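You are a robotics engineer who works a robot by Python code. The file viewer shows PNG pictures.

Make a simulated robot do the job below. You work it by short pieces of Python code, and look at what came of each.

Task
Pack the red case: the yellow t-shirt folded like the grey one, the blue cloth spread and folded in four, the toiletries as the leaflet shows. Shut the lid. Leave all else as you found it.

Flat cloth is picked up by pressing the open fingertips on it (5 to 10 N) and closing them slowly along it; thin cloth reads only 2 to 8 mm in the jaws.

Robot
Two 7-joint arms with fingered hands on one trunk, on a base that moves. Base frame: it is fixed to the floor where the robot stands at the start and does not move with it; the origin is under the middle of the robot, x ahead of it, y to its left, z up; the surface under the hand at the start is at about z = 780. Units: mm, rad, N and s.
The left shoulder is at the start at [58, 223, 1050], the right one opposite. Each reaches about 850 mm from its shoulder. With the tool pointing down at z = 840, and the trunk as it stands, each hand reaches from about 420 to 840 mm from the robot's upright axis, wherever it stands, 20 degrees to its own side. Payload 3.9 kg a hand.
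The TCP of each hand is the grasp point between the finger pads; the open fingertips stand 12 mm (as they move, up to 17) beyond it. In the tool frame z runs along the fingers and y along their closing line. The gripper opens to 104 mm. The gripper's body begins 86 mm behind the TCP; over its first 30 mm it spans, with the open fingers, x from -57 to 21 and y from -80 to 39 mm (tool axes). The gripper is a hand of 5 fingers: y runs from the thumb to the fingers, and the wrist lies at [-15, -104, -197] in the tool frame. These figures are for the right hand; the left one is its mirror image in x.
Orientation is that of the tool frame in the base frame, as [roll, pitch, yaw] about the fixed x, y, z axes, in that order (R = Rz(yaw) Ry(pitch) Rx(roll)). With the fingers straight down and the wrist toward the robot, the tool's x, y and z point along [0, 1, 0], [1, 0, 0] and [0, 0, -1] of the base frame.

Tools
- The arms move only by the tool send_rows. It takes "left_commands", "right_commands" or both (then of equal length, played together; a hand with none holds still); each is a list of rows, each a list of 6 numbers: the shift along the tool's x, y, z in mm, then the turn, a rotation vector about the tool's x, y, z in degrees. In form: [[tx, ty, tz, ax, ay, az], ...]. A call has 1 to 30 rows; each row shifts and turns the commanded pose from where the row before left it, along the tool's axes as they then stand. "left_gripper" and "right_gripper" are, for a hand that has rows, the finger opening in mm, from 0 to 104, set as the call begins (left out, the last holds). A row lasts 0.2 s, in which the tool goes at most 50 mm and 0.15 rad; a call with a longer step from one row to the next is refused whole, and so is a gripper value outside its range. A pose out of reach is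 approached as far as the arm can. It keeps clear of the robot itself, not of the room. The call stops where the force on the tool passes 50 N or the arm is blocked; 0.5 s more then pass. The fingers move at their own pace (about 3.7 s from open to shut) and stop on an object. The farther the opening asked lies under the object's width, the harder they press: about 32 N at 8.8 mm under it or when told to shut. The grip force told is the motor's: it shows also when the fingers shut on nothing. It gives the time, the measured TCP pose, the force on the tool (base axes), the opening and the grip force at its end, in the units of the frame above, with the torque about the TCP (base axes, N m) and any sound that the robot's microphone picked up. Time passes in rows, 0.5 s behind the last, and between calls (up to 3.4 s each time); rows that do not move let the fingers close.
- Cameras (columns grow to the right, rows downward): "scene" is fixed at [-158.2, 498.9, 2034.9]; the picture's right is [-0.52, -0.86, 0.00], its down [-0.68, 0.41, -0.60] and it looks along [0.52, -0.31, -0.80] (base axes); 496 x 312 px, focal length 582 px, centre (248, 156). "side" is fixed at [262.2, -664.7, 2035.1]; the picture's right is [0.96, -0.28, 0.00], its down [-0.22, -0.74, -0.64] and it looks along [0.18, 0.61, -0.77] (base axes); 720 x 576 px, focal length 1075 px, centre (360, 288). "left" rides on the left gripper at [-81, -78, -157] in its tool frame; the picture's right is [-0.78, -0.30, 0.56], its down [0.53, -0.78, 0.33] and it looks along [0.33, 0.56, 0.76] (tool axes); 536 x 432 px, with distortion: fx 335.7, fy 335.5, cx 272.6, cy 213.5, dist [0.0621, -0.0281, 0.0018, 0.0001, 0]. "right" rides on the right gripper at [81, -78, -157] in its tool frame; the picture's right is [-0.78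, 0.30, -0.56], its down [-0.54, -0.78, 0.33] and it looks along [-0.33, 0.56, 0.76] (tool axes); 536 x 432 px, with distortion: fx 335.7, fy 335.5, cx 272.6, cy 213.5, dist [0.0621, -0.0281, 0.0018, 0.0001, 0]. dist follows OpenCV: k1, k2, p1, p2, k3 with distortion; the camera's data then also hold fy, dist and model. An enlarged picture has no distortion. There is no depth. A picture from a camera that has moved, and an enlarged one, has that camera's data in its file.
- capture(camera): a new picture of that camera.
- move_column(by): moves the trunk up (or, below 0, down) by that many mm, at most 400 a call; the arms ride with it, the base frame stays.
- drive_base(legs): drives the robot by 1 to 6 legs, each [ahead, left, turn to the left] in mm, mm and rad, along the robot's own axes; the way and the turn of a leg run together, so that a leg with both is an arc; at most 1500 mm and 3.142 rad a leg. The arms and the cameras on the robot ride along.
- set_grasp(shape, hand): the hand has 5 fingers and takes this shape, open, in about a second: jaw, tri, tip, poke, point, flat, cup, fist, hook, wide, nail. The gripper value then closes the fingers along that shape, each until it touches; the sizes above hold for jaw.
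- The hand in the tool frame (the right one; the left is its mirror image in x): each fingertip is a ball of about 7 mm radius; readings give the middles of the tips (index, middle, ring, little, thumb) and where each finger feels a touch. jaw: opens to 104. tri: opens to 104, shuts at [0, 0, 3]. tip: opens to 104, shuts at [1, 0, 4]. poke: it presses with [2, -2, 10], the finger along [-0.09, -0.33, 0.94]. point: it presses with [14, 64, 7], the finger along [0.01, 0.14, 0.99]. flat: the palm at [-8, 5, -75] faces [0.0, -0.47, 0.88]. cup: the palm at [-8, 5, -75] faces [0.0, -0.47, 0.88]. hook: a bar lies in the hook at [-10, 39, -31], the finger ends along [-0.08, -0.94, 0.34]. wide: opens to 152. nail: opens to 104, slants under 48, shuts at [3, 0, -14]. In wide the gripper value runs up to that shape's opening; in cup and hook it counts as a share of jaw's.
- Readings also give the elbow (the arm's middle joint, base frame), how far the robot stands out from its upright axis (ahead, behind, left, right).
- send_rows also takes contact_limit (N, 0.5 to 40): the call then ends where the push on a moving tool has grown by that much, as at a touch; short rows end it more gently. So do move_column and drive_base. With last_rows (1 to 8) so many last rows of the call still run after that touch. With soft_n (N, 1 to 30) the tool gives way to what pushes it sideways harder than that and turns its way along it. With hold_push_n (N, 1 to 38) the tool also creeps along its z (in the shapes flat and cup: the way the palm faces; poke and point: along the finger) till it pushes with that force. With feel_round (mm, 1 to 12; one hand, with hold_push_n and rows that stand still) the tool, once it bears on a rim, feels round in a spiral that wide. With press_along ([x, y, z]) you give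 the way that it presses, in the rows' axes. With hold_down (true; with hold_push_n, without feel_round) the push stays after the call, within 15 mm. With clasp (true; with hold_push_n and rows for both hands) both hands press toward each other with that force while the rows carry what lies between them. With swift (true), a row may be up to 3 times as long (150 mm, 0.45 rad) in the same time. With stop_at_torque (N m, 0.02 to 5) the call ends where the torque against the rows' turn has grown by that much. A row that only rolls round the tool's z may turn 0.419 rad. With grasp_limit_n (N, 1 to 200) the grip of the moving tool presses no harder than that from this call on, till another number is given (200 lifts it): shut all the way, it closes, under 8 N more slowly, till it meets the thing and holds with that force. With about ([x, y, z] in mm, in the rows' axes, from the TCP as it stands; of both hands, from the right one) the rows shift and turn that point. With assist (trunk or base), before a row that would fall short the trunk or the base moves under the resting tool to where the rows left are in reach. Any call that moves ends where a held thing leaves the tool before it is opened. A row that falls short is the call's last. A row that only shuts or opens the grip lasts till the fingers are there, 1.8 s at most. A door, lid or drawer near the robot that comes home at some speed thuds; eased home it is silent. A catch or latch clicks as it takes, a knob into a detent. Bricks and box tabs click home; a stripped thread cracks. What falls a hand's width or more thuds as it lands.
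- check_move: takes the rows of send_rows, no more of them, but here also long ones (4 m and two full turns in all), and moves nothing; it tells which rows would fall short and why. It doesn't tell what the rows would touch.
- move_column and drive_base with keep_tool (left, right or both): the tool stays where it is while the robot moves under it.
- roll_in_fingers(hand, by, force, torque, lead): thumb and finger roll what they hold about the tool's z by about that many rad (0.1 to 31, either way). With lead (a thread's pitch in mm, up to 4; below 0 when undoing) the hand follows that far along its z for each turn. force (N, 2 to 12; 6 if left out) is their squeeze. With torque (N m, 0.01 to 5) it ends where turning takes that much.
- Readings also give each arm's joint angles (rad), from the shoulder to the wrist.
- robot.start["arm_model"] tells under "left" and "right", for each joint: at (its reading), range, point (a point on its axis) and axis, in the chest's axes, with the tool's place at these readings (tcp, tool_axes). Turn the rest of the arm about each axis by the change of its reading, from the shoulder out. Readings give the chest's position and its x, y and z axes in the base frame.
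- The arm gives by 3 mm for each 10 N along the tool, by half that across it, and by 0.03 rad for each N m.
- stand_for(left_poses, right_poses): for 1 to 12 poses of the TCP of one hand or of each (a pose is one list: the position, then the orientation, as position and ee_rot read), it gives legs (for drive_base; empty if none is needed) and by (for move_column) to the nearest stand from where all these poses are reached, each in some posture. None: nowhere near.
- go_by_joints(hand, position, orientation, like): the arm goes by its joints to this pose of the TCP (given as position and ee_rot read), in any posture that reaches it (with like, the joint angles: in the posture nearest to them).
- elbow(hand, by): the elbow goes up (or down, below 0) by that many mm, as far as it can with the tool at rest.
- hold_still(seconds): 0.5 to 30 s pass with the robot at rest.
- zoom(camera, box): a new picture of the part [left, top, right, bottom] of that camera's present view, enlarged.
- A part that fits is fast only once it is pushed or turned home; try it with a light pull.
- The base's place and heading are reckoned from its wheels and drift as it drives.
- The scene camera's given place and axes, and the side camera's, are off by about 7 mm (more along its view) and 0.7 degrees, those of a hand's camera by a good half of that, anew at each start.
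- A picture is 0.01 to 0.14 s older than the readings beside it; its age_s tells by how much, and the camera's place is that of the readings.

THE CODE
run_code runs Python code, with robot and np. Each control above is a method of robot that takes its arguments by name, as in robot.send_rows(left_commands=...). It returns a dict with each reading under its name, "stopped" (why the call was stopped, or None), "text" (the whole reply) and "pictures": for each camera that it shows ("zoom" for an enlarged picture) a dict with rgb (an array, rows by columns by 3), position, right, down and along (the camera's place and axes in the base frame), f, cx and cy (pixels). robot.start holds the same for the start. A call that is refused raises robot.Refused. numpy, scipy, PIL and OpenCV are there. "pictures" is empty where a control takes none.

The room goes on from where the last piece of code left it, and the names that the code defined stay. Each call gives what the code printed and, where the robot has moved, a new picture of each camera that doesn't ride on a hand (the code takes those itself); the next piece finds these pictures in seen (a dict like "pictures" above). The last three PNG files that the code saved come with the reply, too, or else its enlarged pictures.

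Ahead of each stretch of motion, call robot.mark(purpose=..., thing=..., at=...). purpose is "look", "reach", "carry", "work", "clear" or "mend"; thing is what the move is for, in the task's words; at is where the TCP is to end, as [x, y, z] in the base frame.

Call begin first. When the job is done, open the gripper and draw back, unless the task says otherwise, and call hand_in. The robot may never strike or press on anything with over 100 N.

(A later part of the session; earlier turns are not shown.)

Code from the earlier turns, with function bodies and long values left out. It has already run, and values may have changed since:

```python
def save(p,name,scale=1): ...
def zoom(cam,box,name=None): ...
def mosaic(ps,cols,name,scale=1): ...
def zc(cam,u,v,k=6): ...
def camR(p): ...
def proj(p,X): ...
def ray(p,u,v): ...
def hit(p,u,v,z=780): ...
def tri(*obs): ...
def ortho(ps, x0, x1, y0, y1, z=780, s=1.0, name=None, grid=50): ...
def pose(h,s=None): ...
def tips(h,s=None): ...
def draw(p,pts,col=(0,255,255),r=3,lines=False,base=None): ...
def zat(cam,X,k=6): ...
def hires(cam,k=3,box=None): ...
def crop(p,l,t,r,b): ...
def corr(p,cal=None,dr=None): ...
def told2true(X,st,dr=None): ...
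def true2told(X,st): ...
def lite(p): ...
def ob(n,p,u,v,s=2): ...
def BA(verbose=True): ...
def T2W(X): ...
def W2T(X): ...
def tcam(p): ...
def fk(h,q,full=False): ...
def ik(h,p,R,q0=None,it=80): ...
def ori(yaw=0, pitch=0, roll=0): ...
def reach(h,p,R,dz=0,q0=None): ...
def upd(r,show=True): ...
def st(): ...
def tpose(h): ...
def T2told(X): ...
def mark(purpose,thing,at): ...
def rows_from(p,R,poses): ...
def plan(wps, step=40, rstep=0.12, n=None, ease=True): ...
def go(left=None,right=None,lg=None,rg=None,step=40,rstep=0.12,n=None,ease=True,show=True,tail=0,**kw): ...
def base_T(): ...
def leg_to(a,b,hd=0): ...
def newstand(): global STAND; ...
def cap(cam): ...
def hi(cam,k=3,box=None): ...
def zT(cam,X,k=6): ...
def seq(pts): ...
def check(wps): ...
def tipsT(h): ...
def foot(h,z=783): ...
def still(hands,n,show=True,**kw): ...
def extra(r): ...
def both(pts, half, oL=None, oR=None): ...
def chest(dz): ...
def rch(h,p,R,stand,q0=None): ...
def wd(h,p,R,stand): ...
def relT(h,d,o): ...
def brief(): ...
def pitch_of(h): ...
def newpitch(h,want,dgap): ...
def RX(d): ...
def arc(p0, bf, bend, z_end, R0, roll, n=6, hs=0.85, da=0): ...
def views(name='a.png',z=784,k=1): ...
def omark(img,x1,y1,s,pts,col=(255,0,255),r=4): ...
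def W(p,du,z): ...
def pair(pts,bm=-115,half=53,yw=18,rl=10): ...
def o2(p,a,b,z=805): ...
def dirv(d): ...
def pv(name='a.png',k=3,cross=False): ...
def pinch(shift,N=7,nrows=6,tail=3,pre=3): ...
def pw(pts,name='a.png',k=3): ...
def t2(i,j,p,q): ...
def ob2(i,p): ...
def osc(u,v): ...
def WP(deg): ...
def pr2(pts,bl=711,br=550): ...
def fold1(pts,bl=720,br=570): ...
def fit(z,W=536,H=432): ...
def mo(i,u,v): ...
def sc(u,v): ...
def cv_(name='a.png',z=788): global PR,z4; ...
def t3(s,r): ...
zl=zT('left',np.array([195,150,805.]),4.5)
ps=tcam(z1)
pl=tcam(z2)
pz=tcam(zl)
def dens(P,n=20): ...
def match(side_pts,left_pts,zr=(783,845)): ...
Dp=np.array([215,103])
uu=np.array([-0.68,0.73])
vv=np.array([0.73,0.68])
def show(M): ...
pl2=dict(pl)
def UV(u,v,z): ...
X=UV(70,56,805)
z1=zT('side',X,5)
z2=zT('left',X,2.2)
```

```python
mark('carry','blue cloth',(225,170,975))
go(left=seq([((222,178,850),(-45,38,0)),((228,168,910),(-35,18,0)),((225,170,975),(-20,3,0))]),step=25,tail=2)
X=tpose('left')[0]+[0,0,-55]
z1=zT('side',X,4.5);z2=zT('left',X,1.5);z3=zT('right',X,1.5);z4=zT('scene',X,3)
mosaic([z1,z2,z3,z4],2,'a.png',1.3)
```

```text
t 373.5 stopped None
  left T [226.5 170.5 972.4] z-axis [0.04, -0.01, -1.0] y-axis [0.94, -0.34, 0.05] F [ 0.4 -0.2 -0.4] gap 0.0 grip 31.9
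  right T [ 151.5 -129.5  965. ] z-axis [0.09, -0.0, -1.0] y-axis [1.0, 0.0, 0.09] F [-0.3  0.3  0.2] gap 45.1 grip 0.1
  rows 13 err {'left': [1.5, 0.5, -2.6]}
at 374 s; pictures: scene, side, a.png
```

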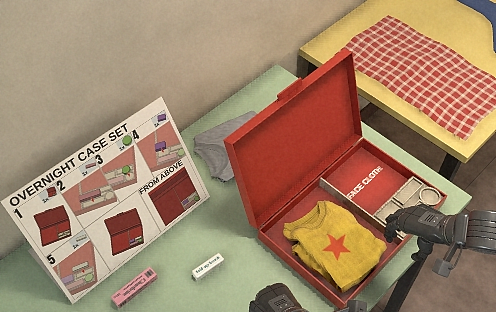

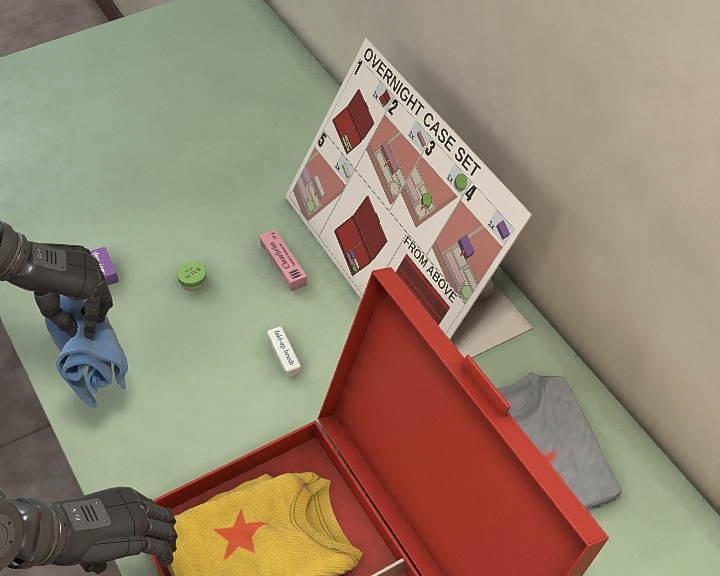

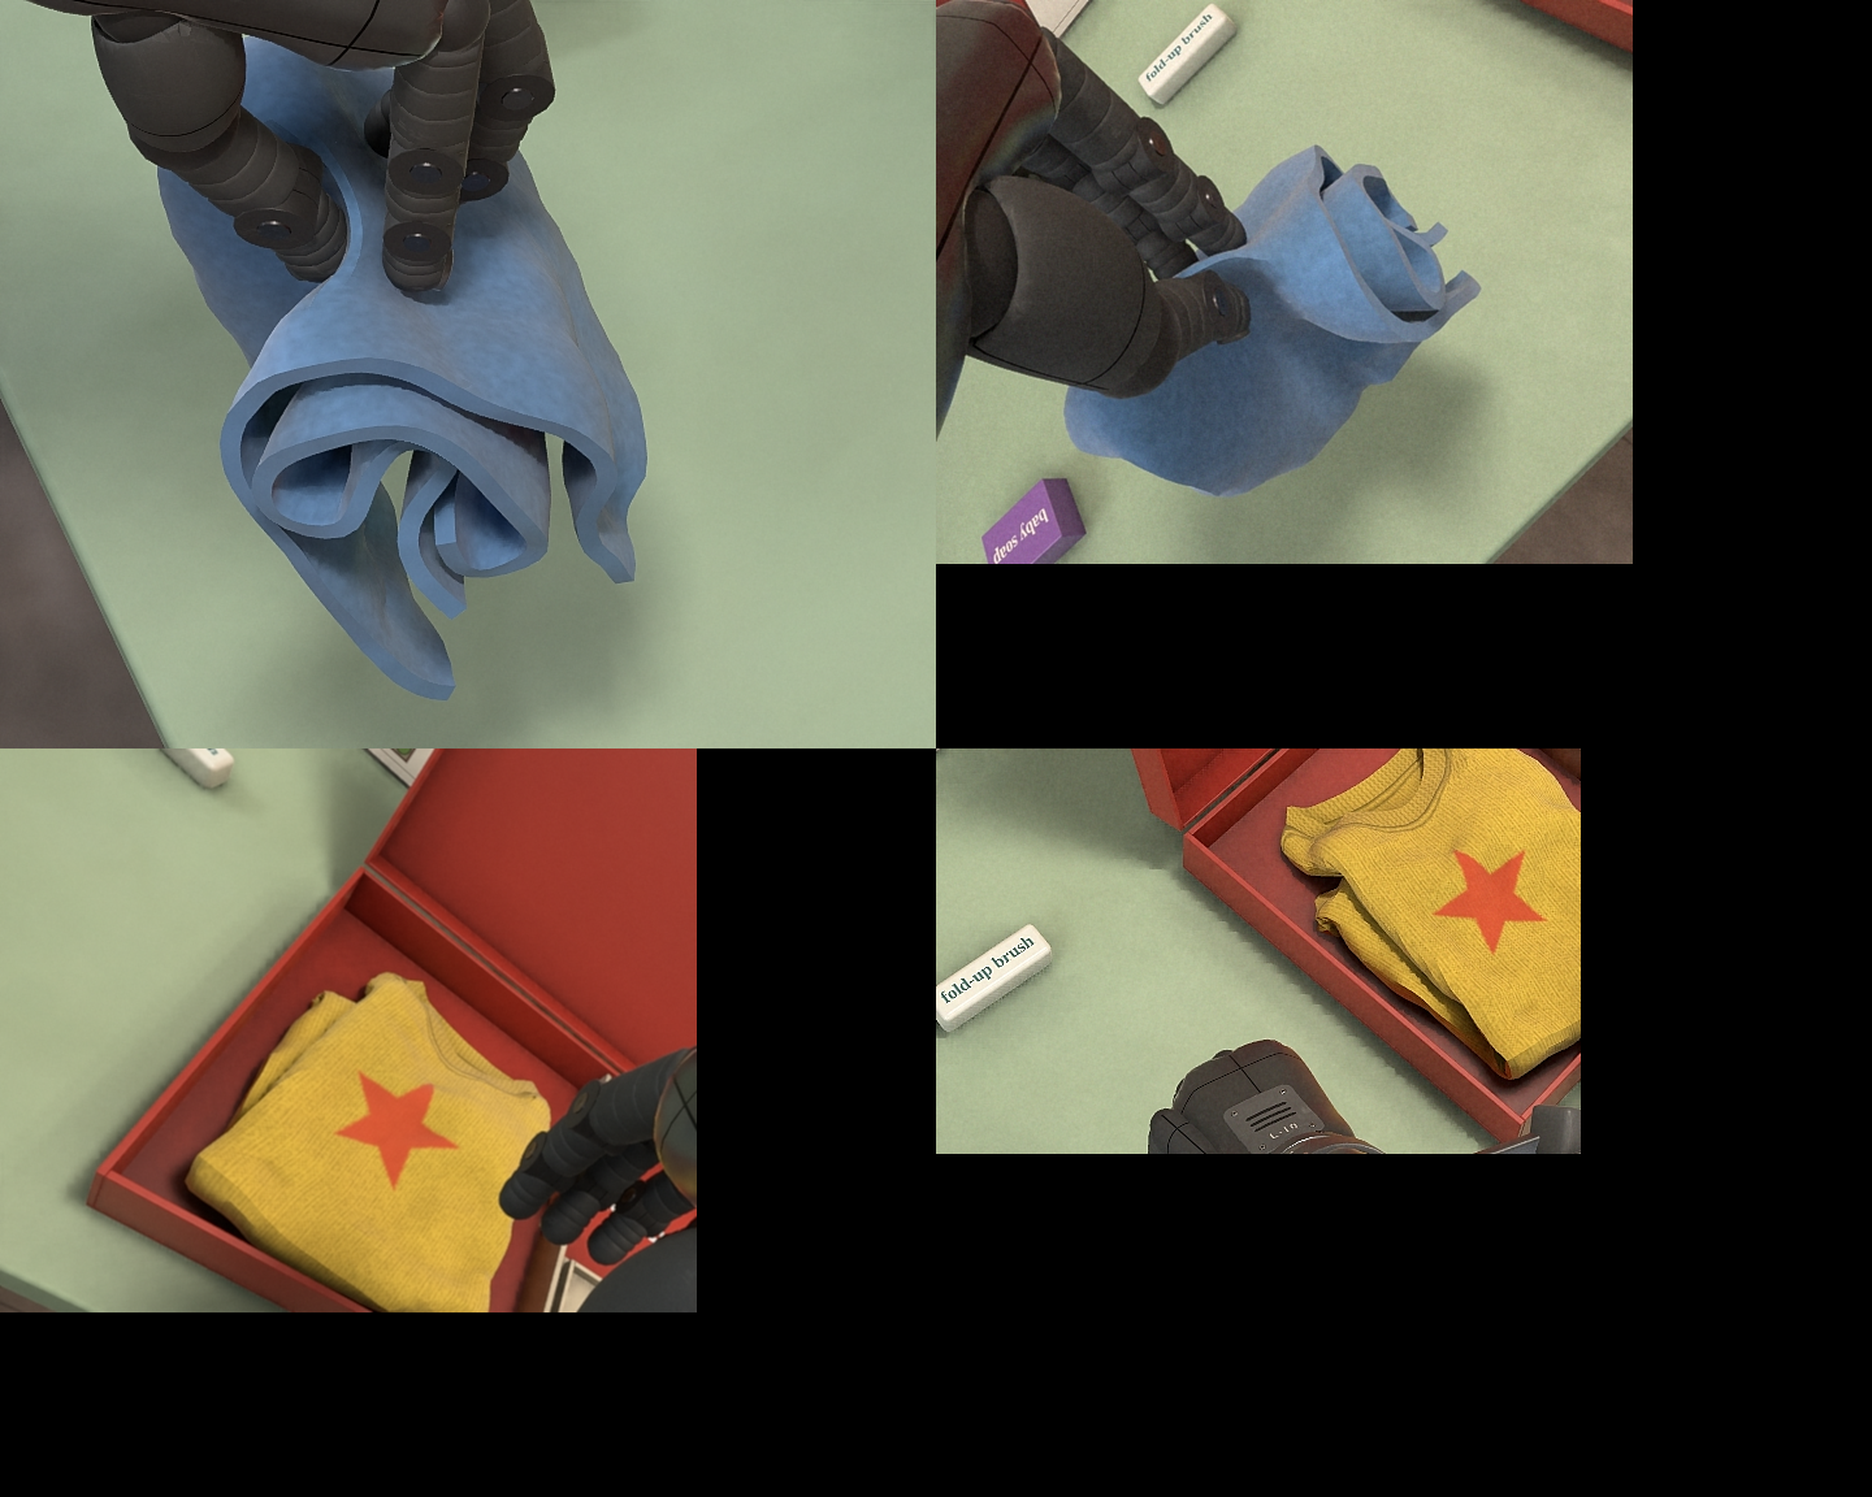

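```python
ps=tcam(z1);pl=tcam(z2);pl['position']=pl['position']
ps['position']=ps['position']+np.array([4,-3,0])
print('tips side',(proj(ps,tipsT('left'))*1.3).round(),'left',(proj(pl,tipsT('left'))*1.3+[936,0]).round())
Dc,e=tri((ps,450/1.3,690/1.3),(pl,(1472-936)/1.3,280/1.3));print('D',Dc,e)
def match2(pa,apts,pb,bpts,zr,sa=1.3,sb=1.3,ob_=(0,0)):
    Lc=(dens(bpts)-ob_)/sb;out=[]
    for u,v in apts:
        zs=np.arange(*zr,0.5);X=np.array([hit(pa,u/sa,v/sa,z) for z in zs]);uv=proj(pb,X)
        d=np.linalg.norm(uv[:,None]-Lc[None],axis=2).min(1);i=d.argmin();out.append(np.r_[X[i],d[i]])
    return np.array(out)
print(match2(ps,[(400,668),(340,605),(280,535),(235,470),(235,410),(300,372)],pl,[(1478,285),(1455,305),(1440,325),(1400,338),(1370,315),(1345,265),(1325,200)],(830,990),ob_=(936,0)).round(1))
print(match2(ps,[(445,660),(420,620),(400,570),(395,510)],pl,[(1462,272),(1445,300),(1420,345),(1395,380),(1360,395),(1320,455),(1235,495)],(830,990),ob_=(936,0)).round(1))
zl=zT('left',Dc,5);zs=zT('side',Dc+[0,10,20],6);mosaic([zs,zl],2,'a.png',1.3)
```

```text
tips side [[417. 251.]
 [417. 187.]
 [403. 119.]
 [391.  31.]
 [320. 239.]] left [[1220.  240.]
 [1173.  269.]
 [1125.  295.]
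 [1061.  310.]
 [1222.  317.]]
D [200.8 126.7 868.1] [0.1 0.1]
[[192.1 126.4 883.5   3.4]
 [184.6 127.  912.5   0.5]
 [178.3 133.2 935.5   0.2]
 [175.  142.7 950.    0.4]
 [179.6 148.4 961.5   0.8]
 [194.  141.7 973.    0.6]]
[[201.8 126.7 879.    0.1]
 [202.8 156.5 856.    0.3]
 [204.7 180.  845.    0.2]
 [210.3 201.1 839.    0.3]]
at 374 s; pictures: a.png
```

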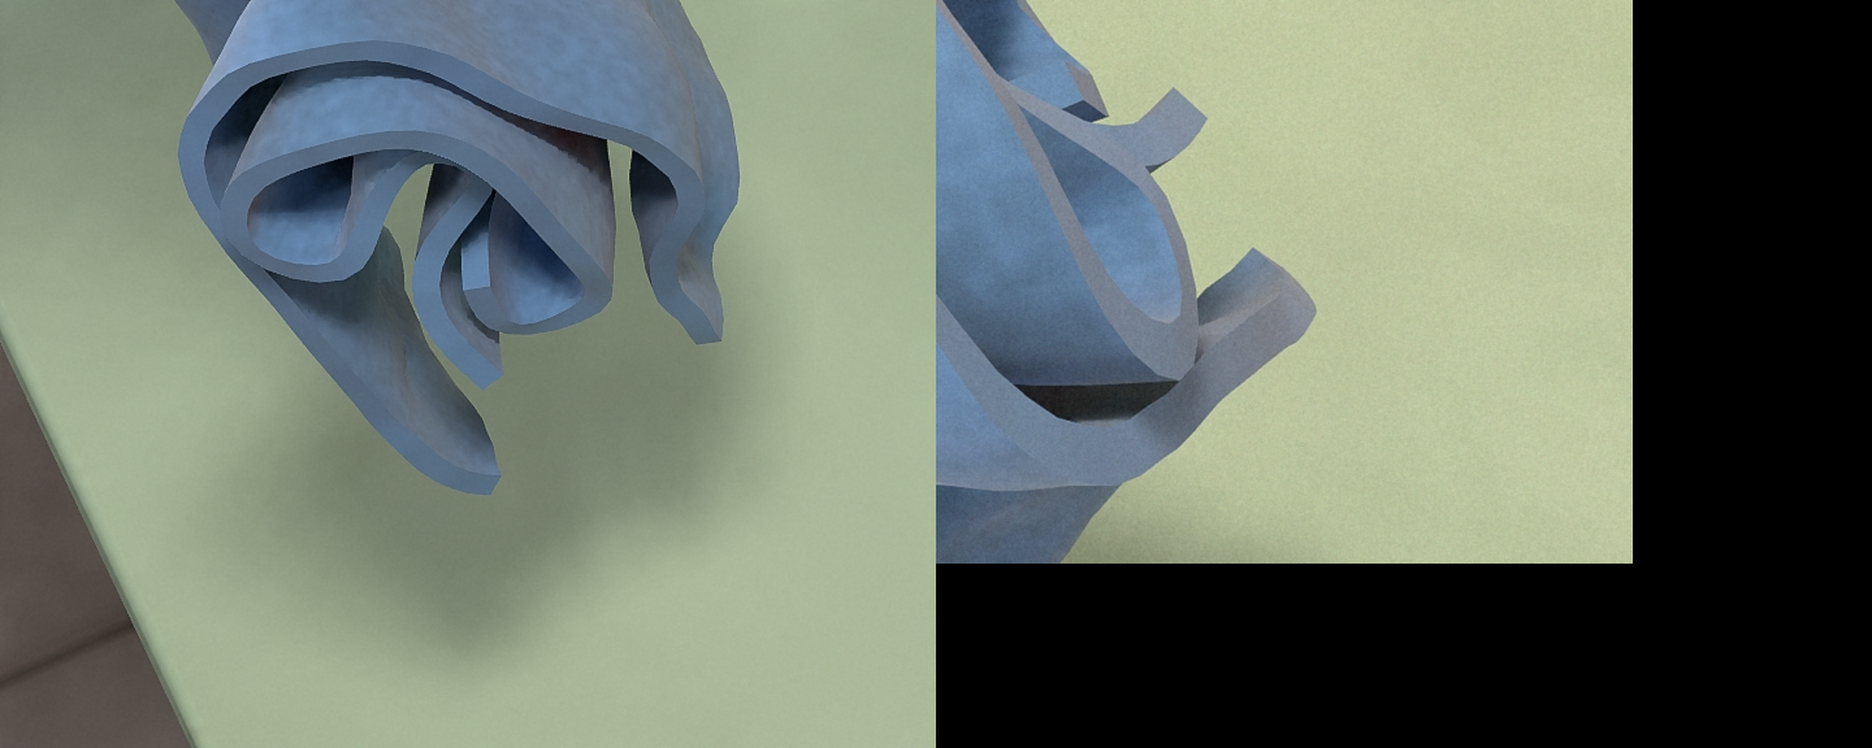

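```python
def Rzy(z,y):
    z=np.array(z,float);z/=np.linalg.norm(z);y=np.array(y,float);y-=z*(y@z);y/=np.linalg.norm(y);return np.c_[np.cross(y,z),y,z]
dL=np.array([50,-20,90.])
RD=Rzy([0.15,0.9,-0.42],[0.97,-0.05,0.25])
print(RD.round(2))
Pp=np.array([196,143,876.])+dL
pre=Pp-RD[:,2]*60
print(Pp,pre,wd('right',pre,RD,(-318,251,0,40)),wd('right',Pp,RD,(-318,251,0,40)))
Lp=(tpose('left')[0]+dL,tpose('left')[1])
check({'left':[Lp,Lp,Lp],'right':[(pre,RD),(Pp,RD),(np.array([270,70,1120.]),ori(0,5,30))]});
```

```text
[[-0.2  1.   0.1]
 [ 0.4 -0.1  0.9]
 [ 0.9  0.2 -0.4]]
[246. 123. 966.] [237.   69.2 991.1] 411 410
every row is in reach
at 374 s; pictures: scene, side
```

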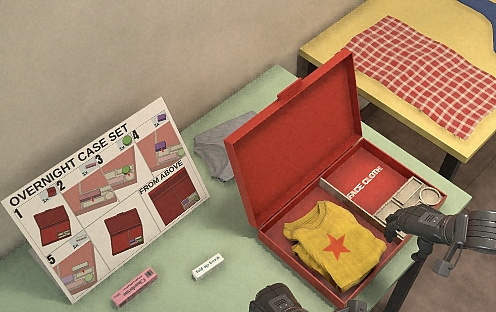

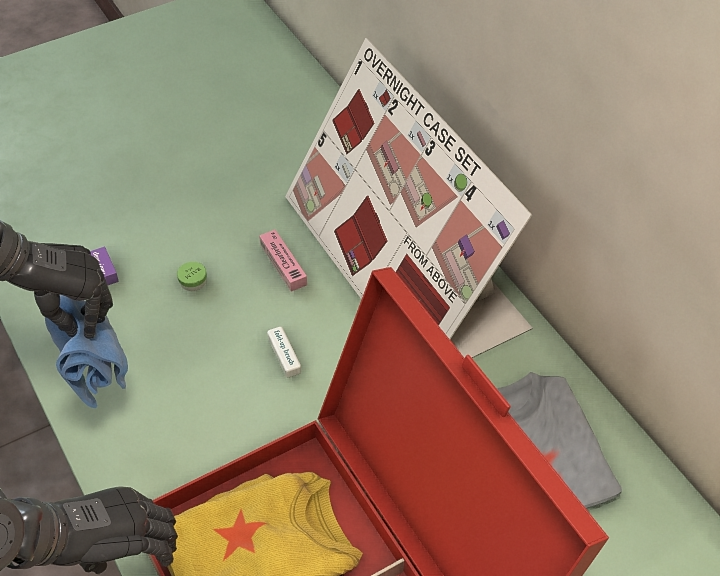

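```python
RC=RD.copy();RD=np.array([[0,1,0],[1,0,0],[0,0,-1.]])
import types,builtins
g=globals();used=set()
def names(c):
    s=set(c.co_names)
    for k in c.co_consts:
        if isinstance(k,types.CodeType): s|=names(k)
    return s
for n,f in list(g.items()):
    if isinstance(f,types.FunctionType) and f.__globals__ is g:
        for m in names(f.__code__):
            if m in g and not isinstance(g[m],(types.FunctionType,types.ModuleType,type)): used.add((m,n))
import collections
d=collections.defaultdict(list)
for m,n in used: d[m].append(n)
print(dict(d))
print(ori(-20,3,0).round(2),tpose('left')[1].round(2))
check({'left':[Lp,Lp,Lp],'right':[(pre,RC),(Pp,RC),(np.array([270,70,1120.]),ori(0,5,30))]});
```

```text
{'T': ['ik', 'T2W', 'pinch', 'rch', 'corr', 'tipsT', 'fk', 'proj', 'tips', 'told2true', 'tpose', 'plan', 'rows_from', 'reach'], 'pz': ['match'], 'r_': ['UV', 'match2', 'plan', 'rows_from', 'ik', 'match', 'show'], 'S': ['newstand', 'pose', 'base_T', 'st', 'rch', 'tipsT', 'brief', 'tips', 'upd'], 'robot': ['cap', 'mark', 'still', 'pinch', 'check', 'hires', 'zoom', 'go', 'zat'], 'ps': ['sc', 'match'], 'STAND': ['hi', 'base_T', 'T2told', 'zT', 'cap', 'newstand', 'tpose'], 'DR': ['told2true', 'newstand', 'tpose', 'BA', 'true2told', 'base_T', 'corr'], 'CH0': ['reach'], 'DRC': ['told2true', 'newstand', 'true2told', 'corr'], 'e8': ['W'], 'KN': ['BA'], 'CAL': ['corr', 'BA'], 'AM': ['ik', 'fk'], 'RD': ['ori'], 'uu': ['UV', 'show'], 'SZ': ['hires', 'BA'], 'Dp': ['show', 'UV'], 'OBS': ['ob', 'BA'], 'vv': ['show', 'UV'], 'Z': ['t2', 'ob2'], 'RT': ['W2T', 'tpose', 'T2W'], 'ZP': ['BA'], 'k': ['mo'], 'TH': ['base_T'], 's4': ['t3'], 'ims': ['mo'], 'PR': ['t3', 'cv_'], 'PT': ['BA'], 'z4': ['cv_'], 'CA0': ['reach']}
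[[ 0.3  0.9  0.1]
 [ 0.9 -0.3 -0. ]
 [ 0.   0.1 -1. ]] [[ 0.3  0.9  0. ]
 [ 0.9 -0.3 -0. ]
 [ 0.   0.1 -1. ]]
every row is in reach
at 374 s; pictures: scene, side
```

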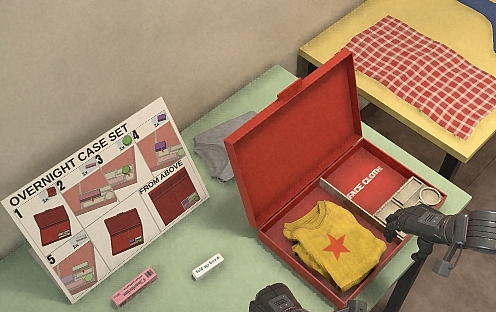

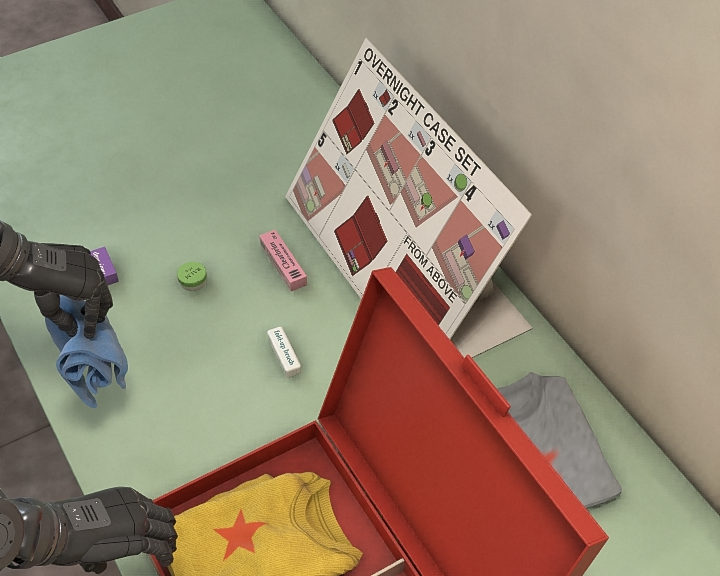

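```python
RC=Rzy([0.12,0.94,-0.33],[0.97,-0.05,0.25]);pre=Pp-RC[:,2]*65
mark('reach','blue cloth',pre)
go(left=[Lp],right=[(pre,RC)],rg=30,step=40,tail=1)
Dn=Dc+dL
z1=zT('side',Dn+[0,0,20],4.5);z2=zT('left',Dn,3);z3=zT('right',Dn+[0,0,20],2)
mosaic([draw(tcam(z),[Dn,Pp]) for z in(z1,z2,z3)]+[cap('right')['rgb']],2,'a.png',1.3)
```

```text
t 377.1 stopped None
  left T [ 277.1  150.3 1061.7] z-axis [0.04, -0.01, -1.0] y-axis [0.94, -0.34, 0.05] F [ 0.2 -0.1 -0.3] gap 0.0 grip 32.4
  right T [238.   61.8 988. ] z-axis [0.12, 0.94, -0.33] y-axis [0.97, -0.04, 0.24] F [-0.4  0.   0.5] gap 30.1 grip 0.1
  rows 14 err {'left': [0.6, -0.1, -0.7], 'right': [-0.2, -0.3, 0.6]}
at 377 s; pictures: scene, side, a.png
```

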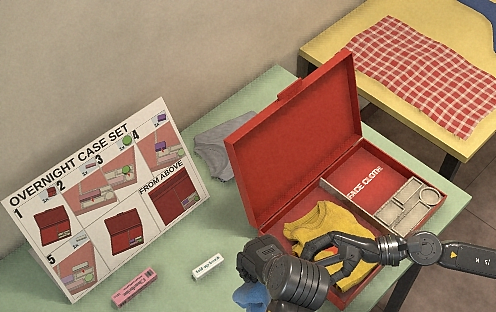

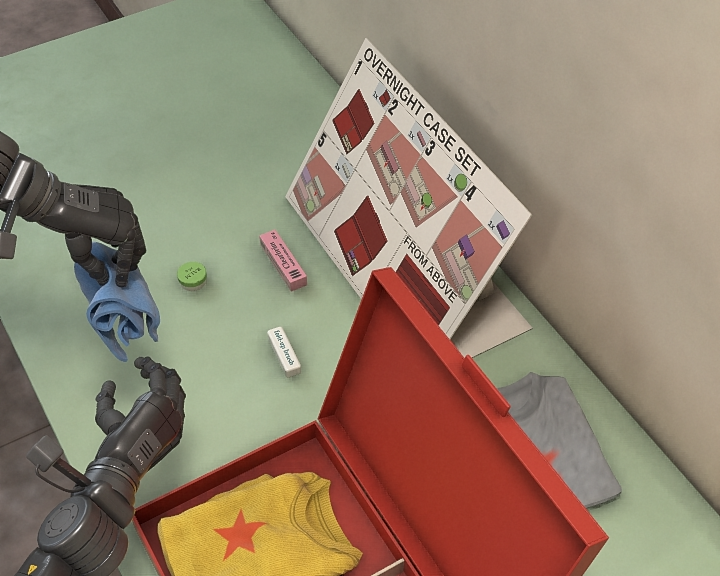

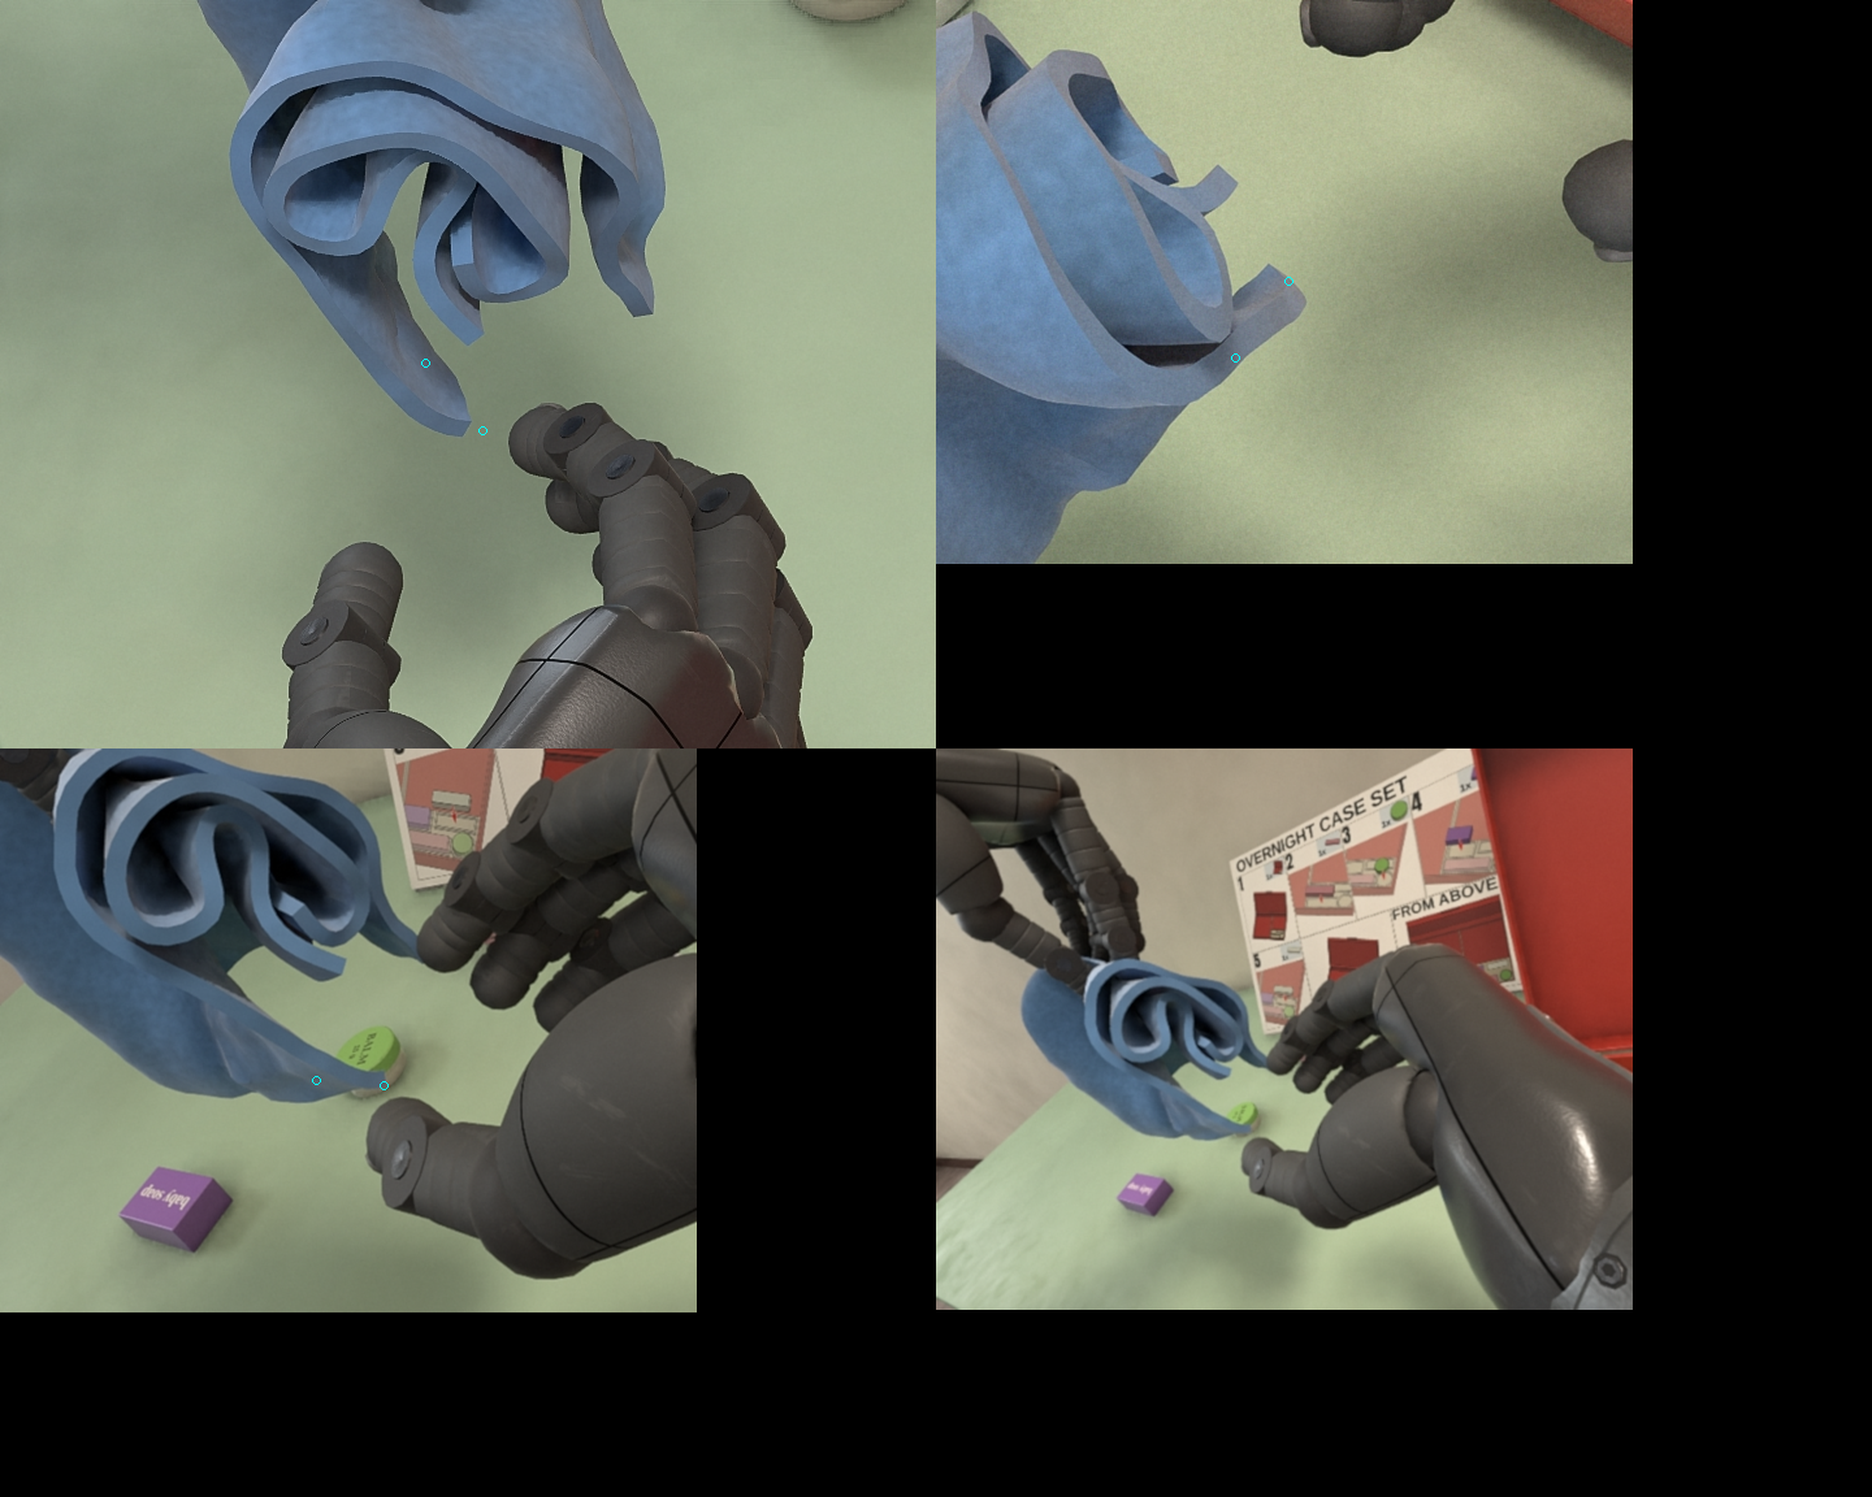

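```python
ps=tcam(z1);ps['position']=ps['position']+np.array([4,-3,0]);pl=tcam(z2);pr=tcam(z3)
def f_(u,v,ou=0,ov=0): return ((u-ou)/1.3,(v-ov)/1.3)
print('C',tri((ps,*f_(477,338)),(pl,*f_(1228,175,936)),(pr,*f_(340,967,0,748))))
print('D',tri((ps,*f_(467,428)),(pl,*f_(1290,280,936)),(pr,*f_(383,1080,0,748))))
print('A',tri((ps,*f_(645,314)),(pr,*f_(425,955,0,748))))
print('F',tri((pl,*f_(1120,485,936)),(pr,*f_(290,1102,0,748))))
RC=Rzy([0.12,0.94,-0.33],[0.98,-0.08,0.15]);Pp=np.array([246,124,964.])
print((Pp+np.array([[6,20,4],[-11,20,4],[0,-21,3],[6,7,4],[-11,7,4]])@RC.T).round())
```

```text
C (array([257.4,  99.6, 994.7]), array([1. , 0.4, 1.1]))
D (array([251.4, 106.1, 958.9]), array([0.9, 0.8, 0.7]))
A (array([295. , 110. , 966.1]), array([0.9, 0.9]))
F (array([253.8, 156.8, 946.2]), array([2.2, 2.2]))
[[266. 128. 971.]
 [267. 123. 955.]
 [226. 128. 960.]
 [253. 129. 969.]
 [255. 123. 953.]]
at 377 s; pictures: none, as the robot has not moved
```

```python
Pp=np.array([246,124,966.])
mark('reach','blue cloth',Pp)
go(right=[(Pp-RC[:,2]*35+[0,0,-3],RC),(Pp,RC)],rg=26,step=20)
still(['right'],6,right_gripper=0)
z1=zT('side',Pp+[0,0,20],4.5);z3=zT('right',Pp+[0,0,10],2);z2=zT('left',Pp,3)
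mosaic([z1,z3,z2],2,'a.png',1.2)
```

```text
t 379.8 stopped None
  left T [ 277.2  150.3 1061.6] z-axis [0.04, -0.01, -1.0] y-axis [0.94, -0.34, 0.05] F [ 0.3 -0.2 -0.1] gap 0.0 grip 32.2
  right T [246.2 124.2 966.3] z-axis [0.12, 0.94, -0.33] y-axis [0.99, -0.07, 0.15] F [-0.3 -0.1  0.1] gap 26.2 grip 0.1
  rows 6 err {'right': [0.2, 0.2, 0.3]}
t 382.4 stopped None
  left T [ 277.2  150.3 1061.5] z-axis [0.04, -0.01, -1.0] y-axis [0.94, -0.34, 0.05] F [ 0.2 -0.2 -0.5] gap 0.0 grip 31.9
  right T [246.  124.1 965.9] z-axis [0.12, 0.94, -0.33] y-axis [0.99, -0.07, 0.15] F [-0.2 -0.1  0.3] gap 0.0 grip 32.4
at 382 s; pictures: scene, side, a.png
```

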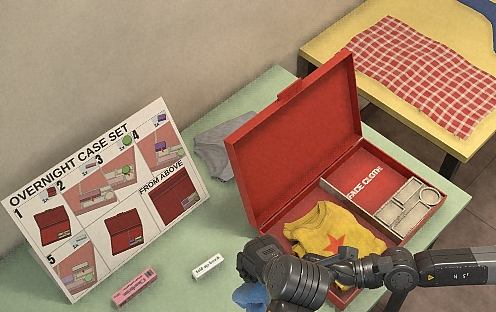

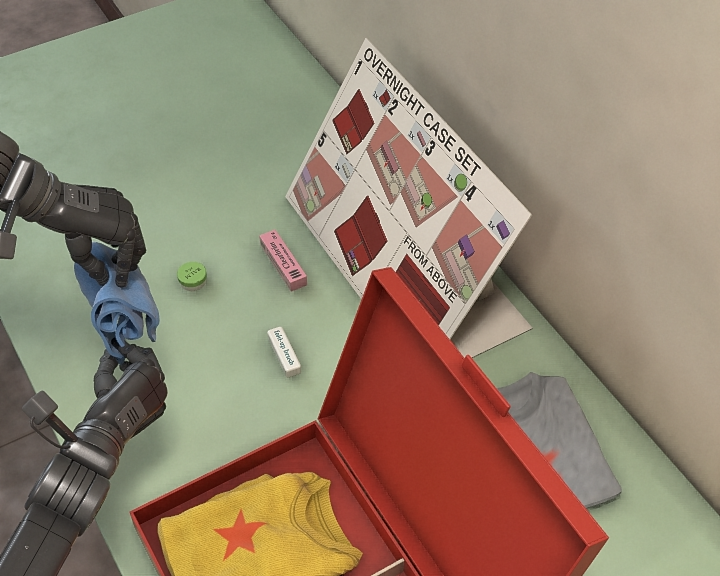

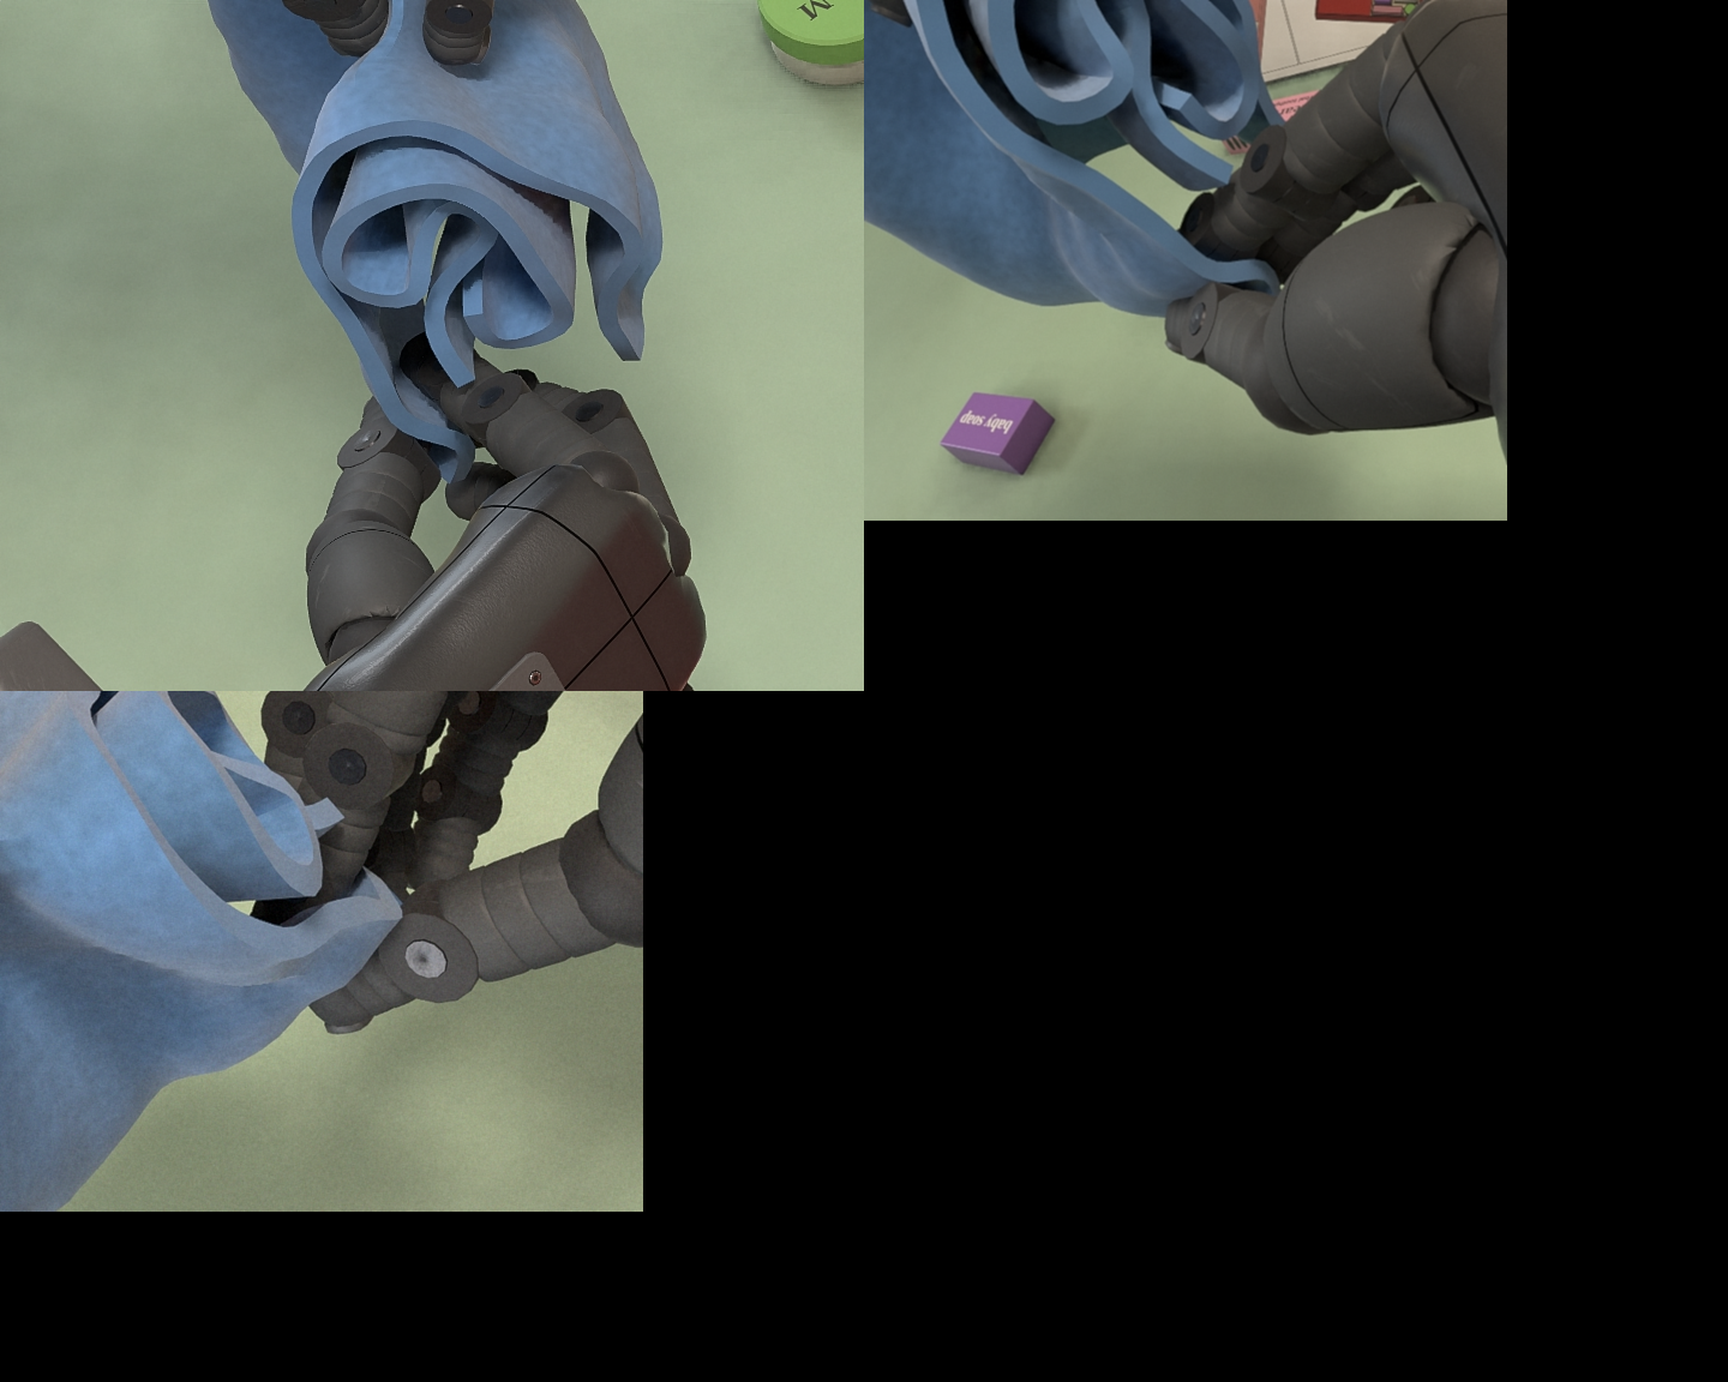

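```python
mark('mend','blue cloth',(275,70,1150))
go(left=seq([((280,165,1075),(-18,3,-6)),((285,185,1090),(-15,3,-15))]),right=[(np.array([255,90,1030.]),ori(0,7,62)),(np.array([272,72,1108.]),ori(0,5,48))],step=30)
go(left=seq([((285,195,1098),(-15,3,-16)),((280,250,1110),(-10,3,-28)),((270,340,1040),(0,3,-45))]),right=seq([((272,72,1112),(0,5,46)),((274,70,1135),(0,5,36)),((275,70,1150),(0,5,28))]),lg=34,step=22,tail=3)
X=np.array([275,120,1010.])
z1=zT('side',X,2.2);z2=cap('left');z3=cap('right');z4=zT('scene',X,2)
mosaic([z1,z2,z3,z4],2,'a.png',1.3)
```

```text
t 384.5 stopped None
  left T [ 284.3  182.4 1092.2] z-axis [-0.02, -0.27, -0.96] y-axis [0.97, -0.26, 0.05] F [ 1.7 -7.7  3. ] gap 0.0 grip 32.4
  right T [ 270.8   76.2 1107. ] z-axis [0.06, 0.74, -0.67] y-axis [1.0, 0.0, 0.08] F [-1.8  7.4 -3.2] gap 0.0 grip 32.5
  rows 8 err {'left': [-0.7, -2.6, 2.2], 'right': [-1.2, 4.2, -1.0]}
t 388.2 stopped None
  left T [ 271.   343.8 1039.6] z-axis [0.04, -0.7, -0.71] y-axis [1.0, -0.0, 0.06] F [ 0.6 -1.   0.4] gap 34.8 grip 0.1
  right T [ 275.3   65.6 1151.2] z-axis [0.08, 0.48, -0.88] y-axis [1.0, -0.0, 0.09] F [-0.5  0.  -0.2] gap 0.0 grip 31.8
  rows 14 err {'left': [1.0, 3.8, -0.4], 'right': [0.3, -4.4, 1.2]}
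at 389 s; pictures: scene, side, a.png
```

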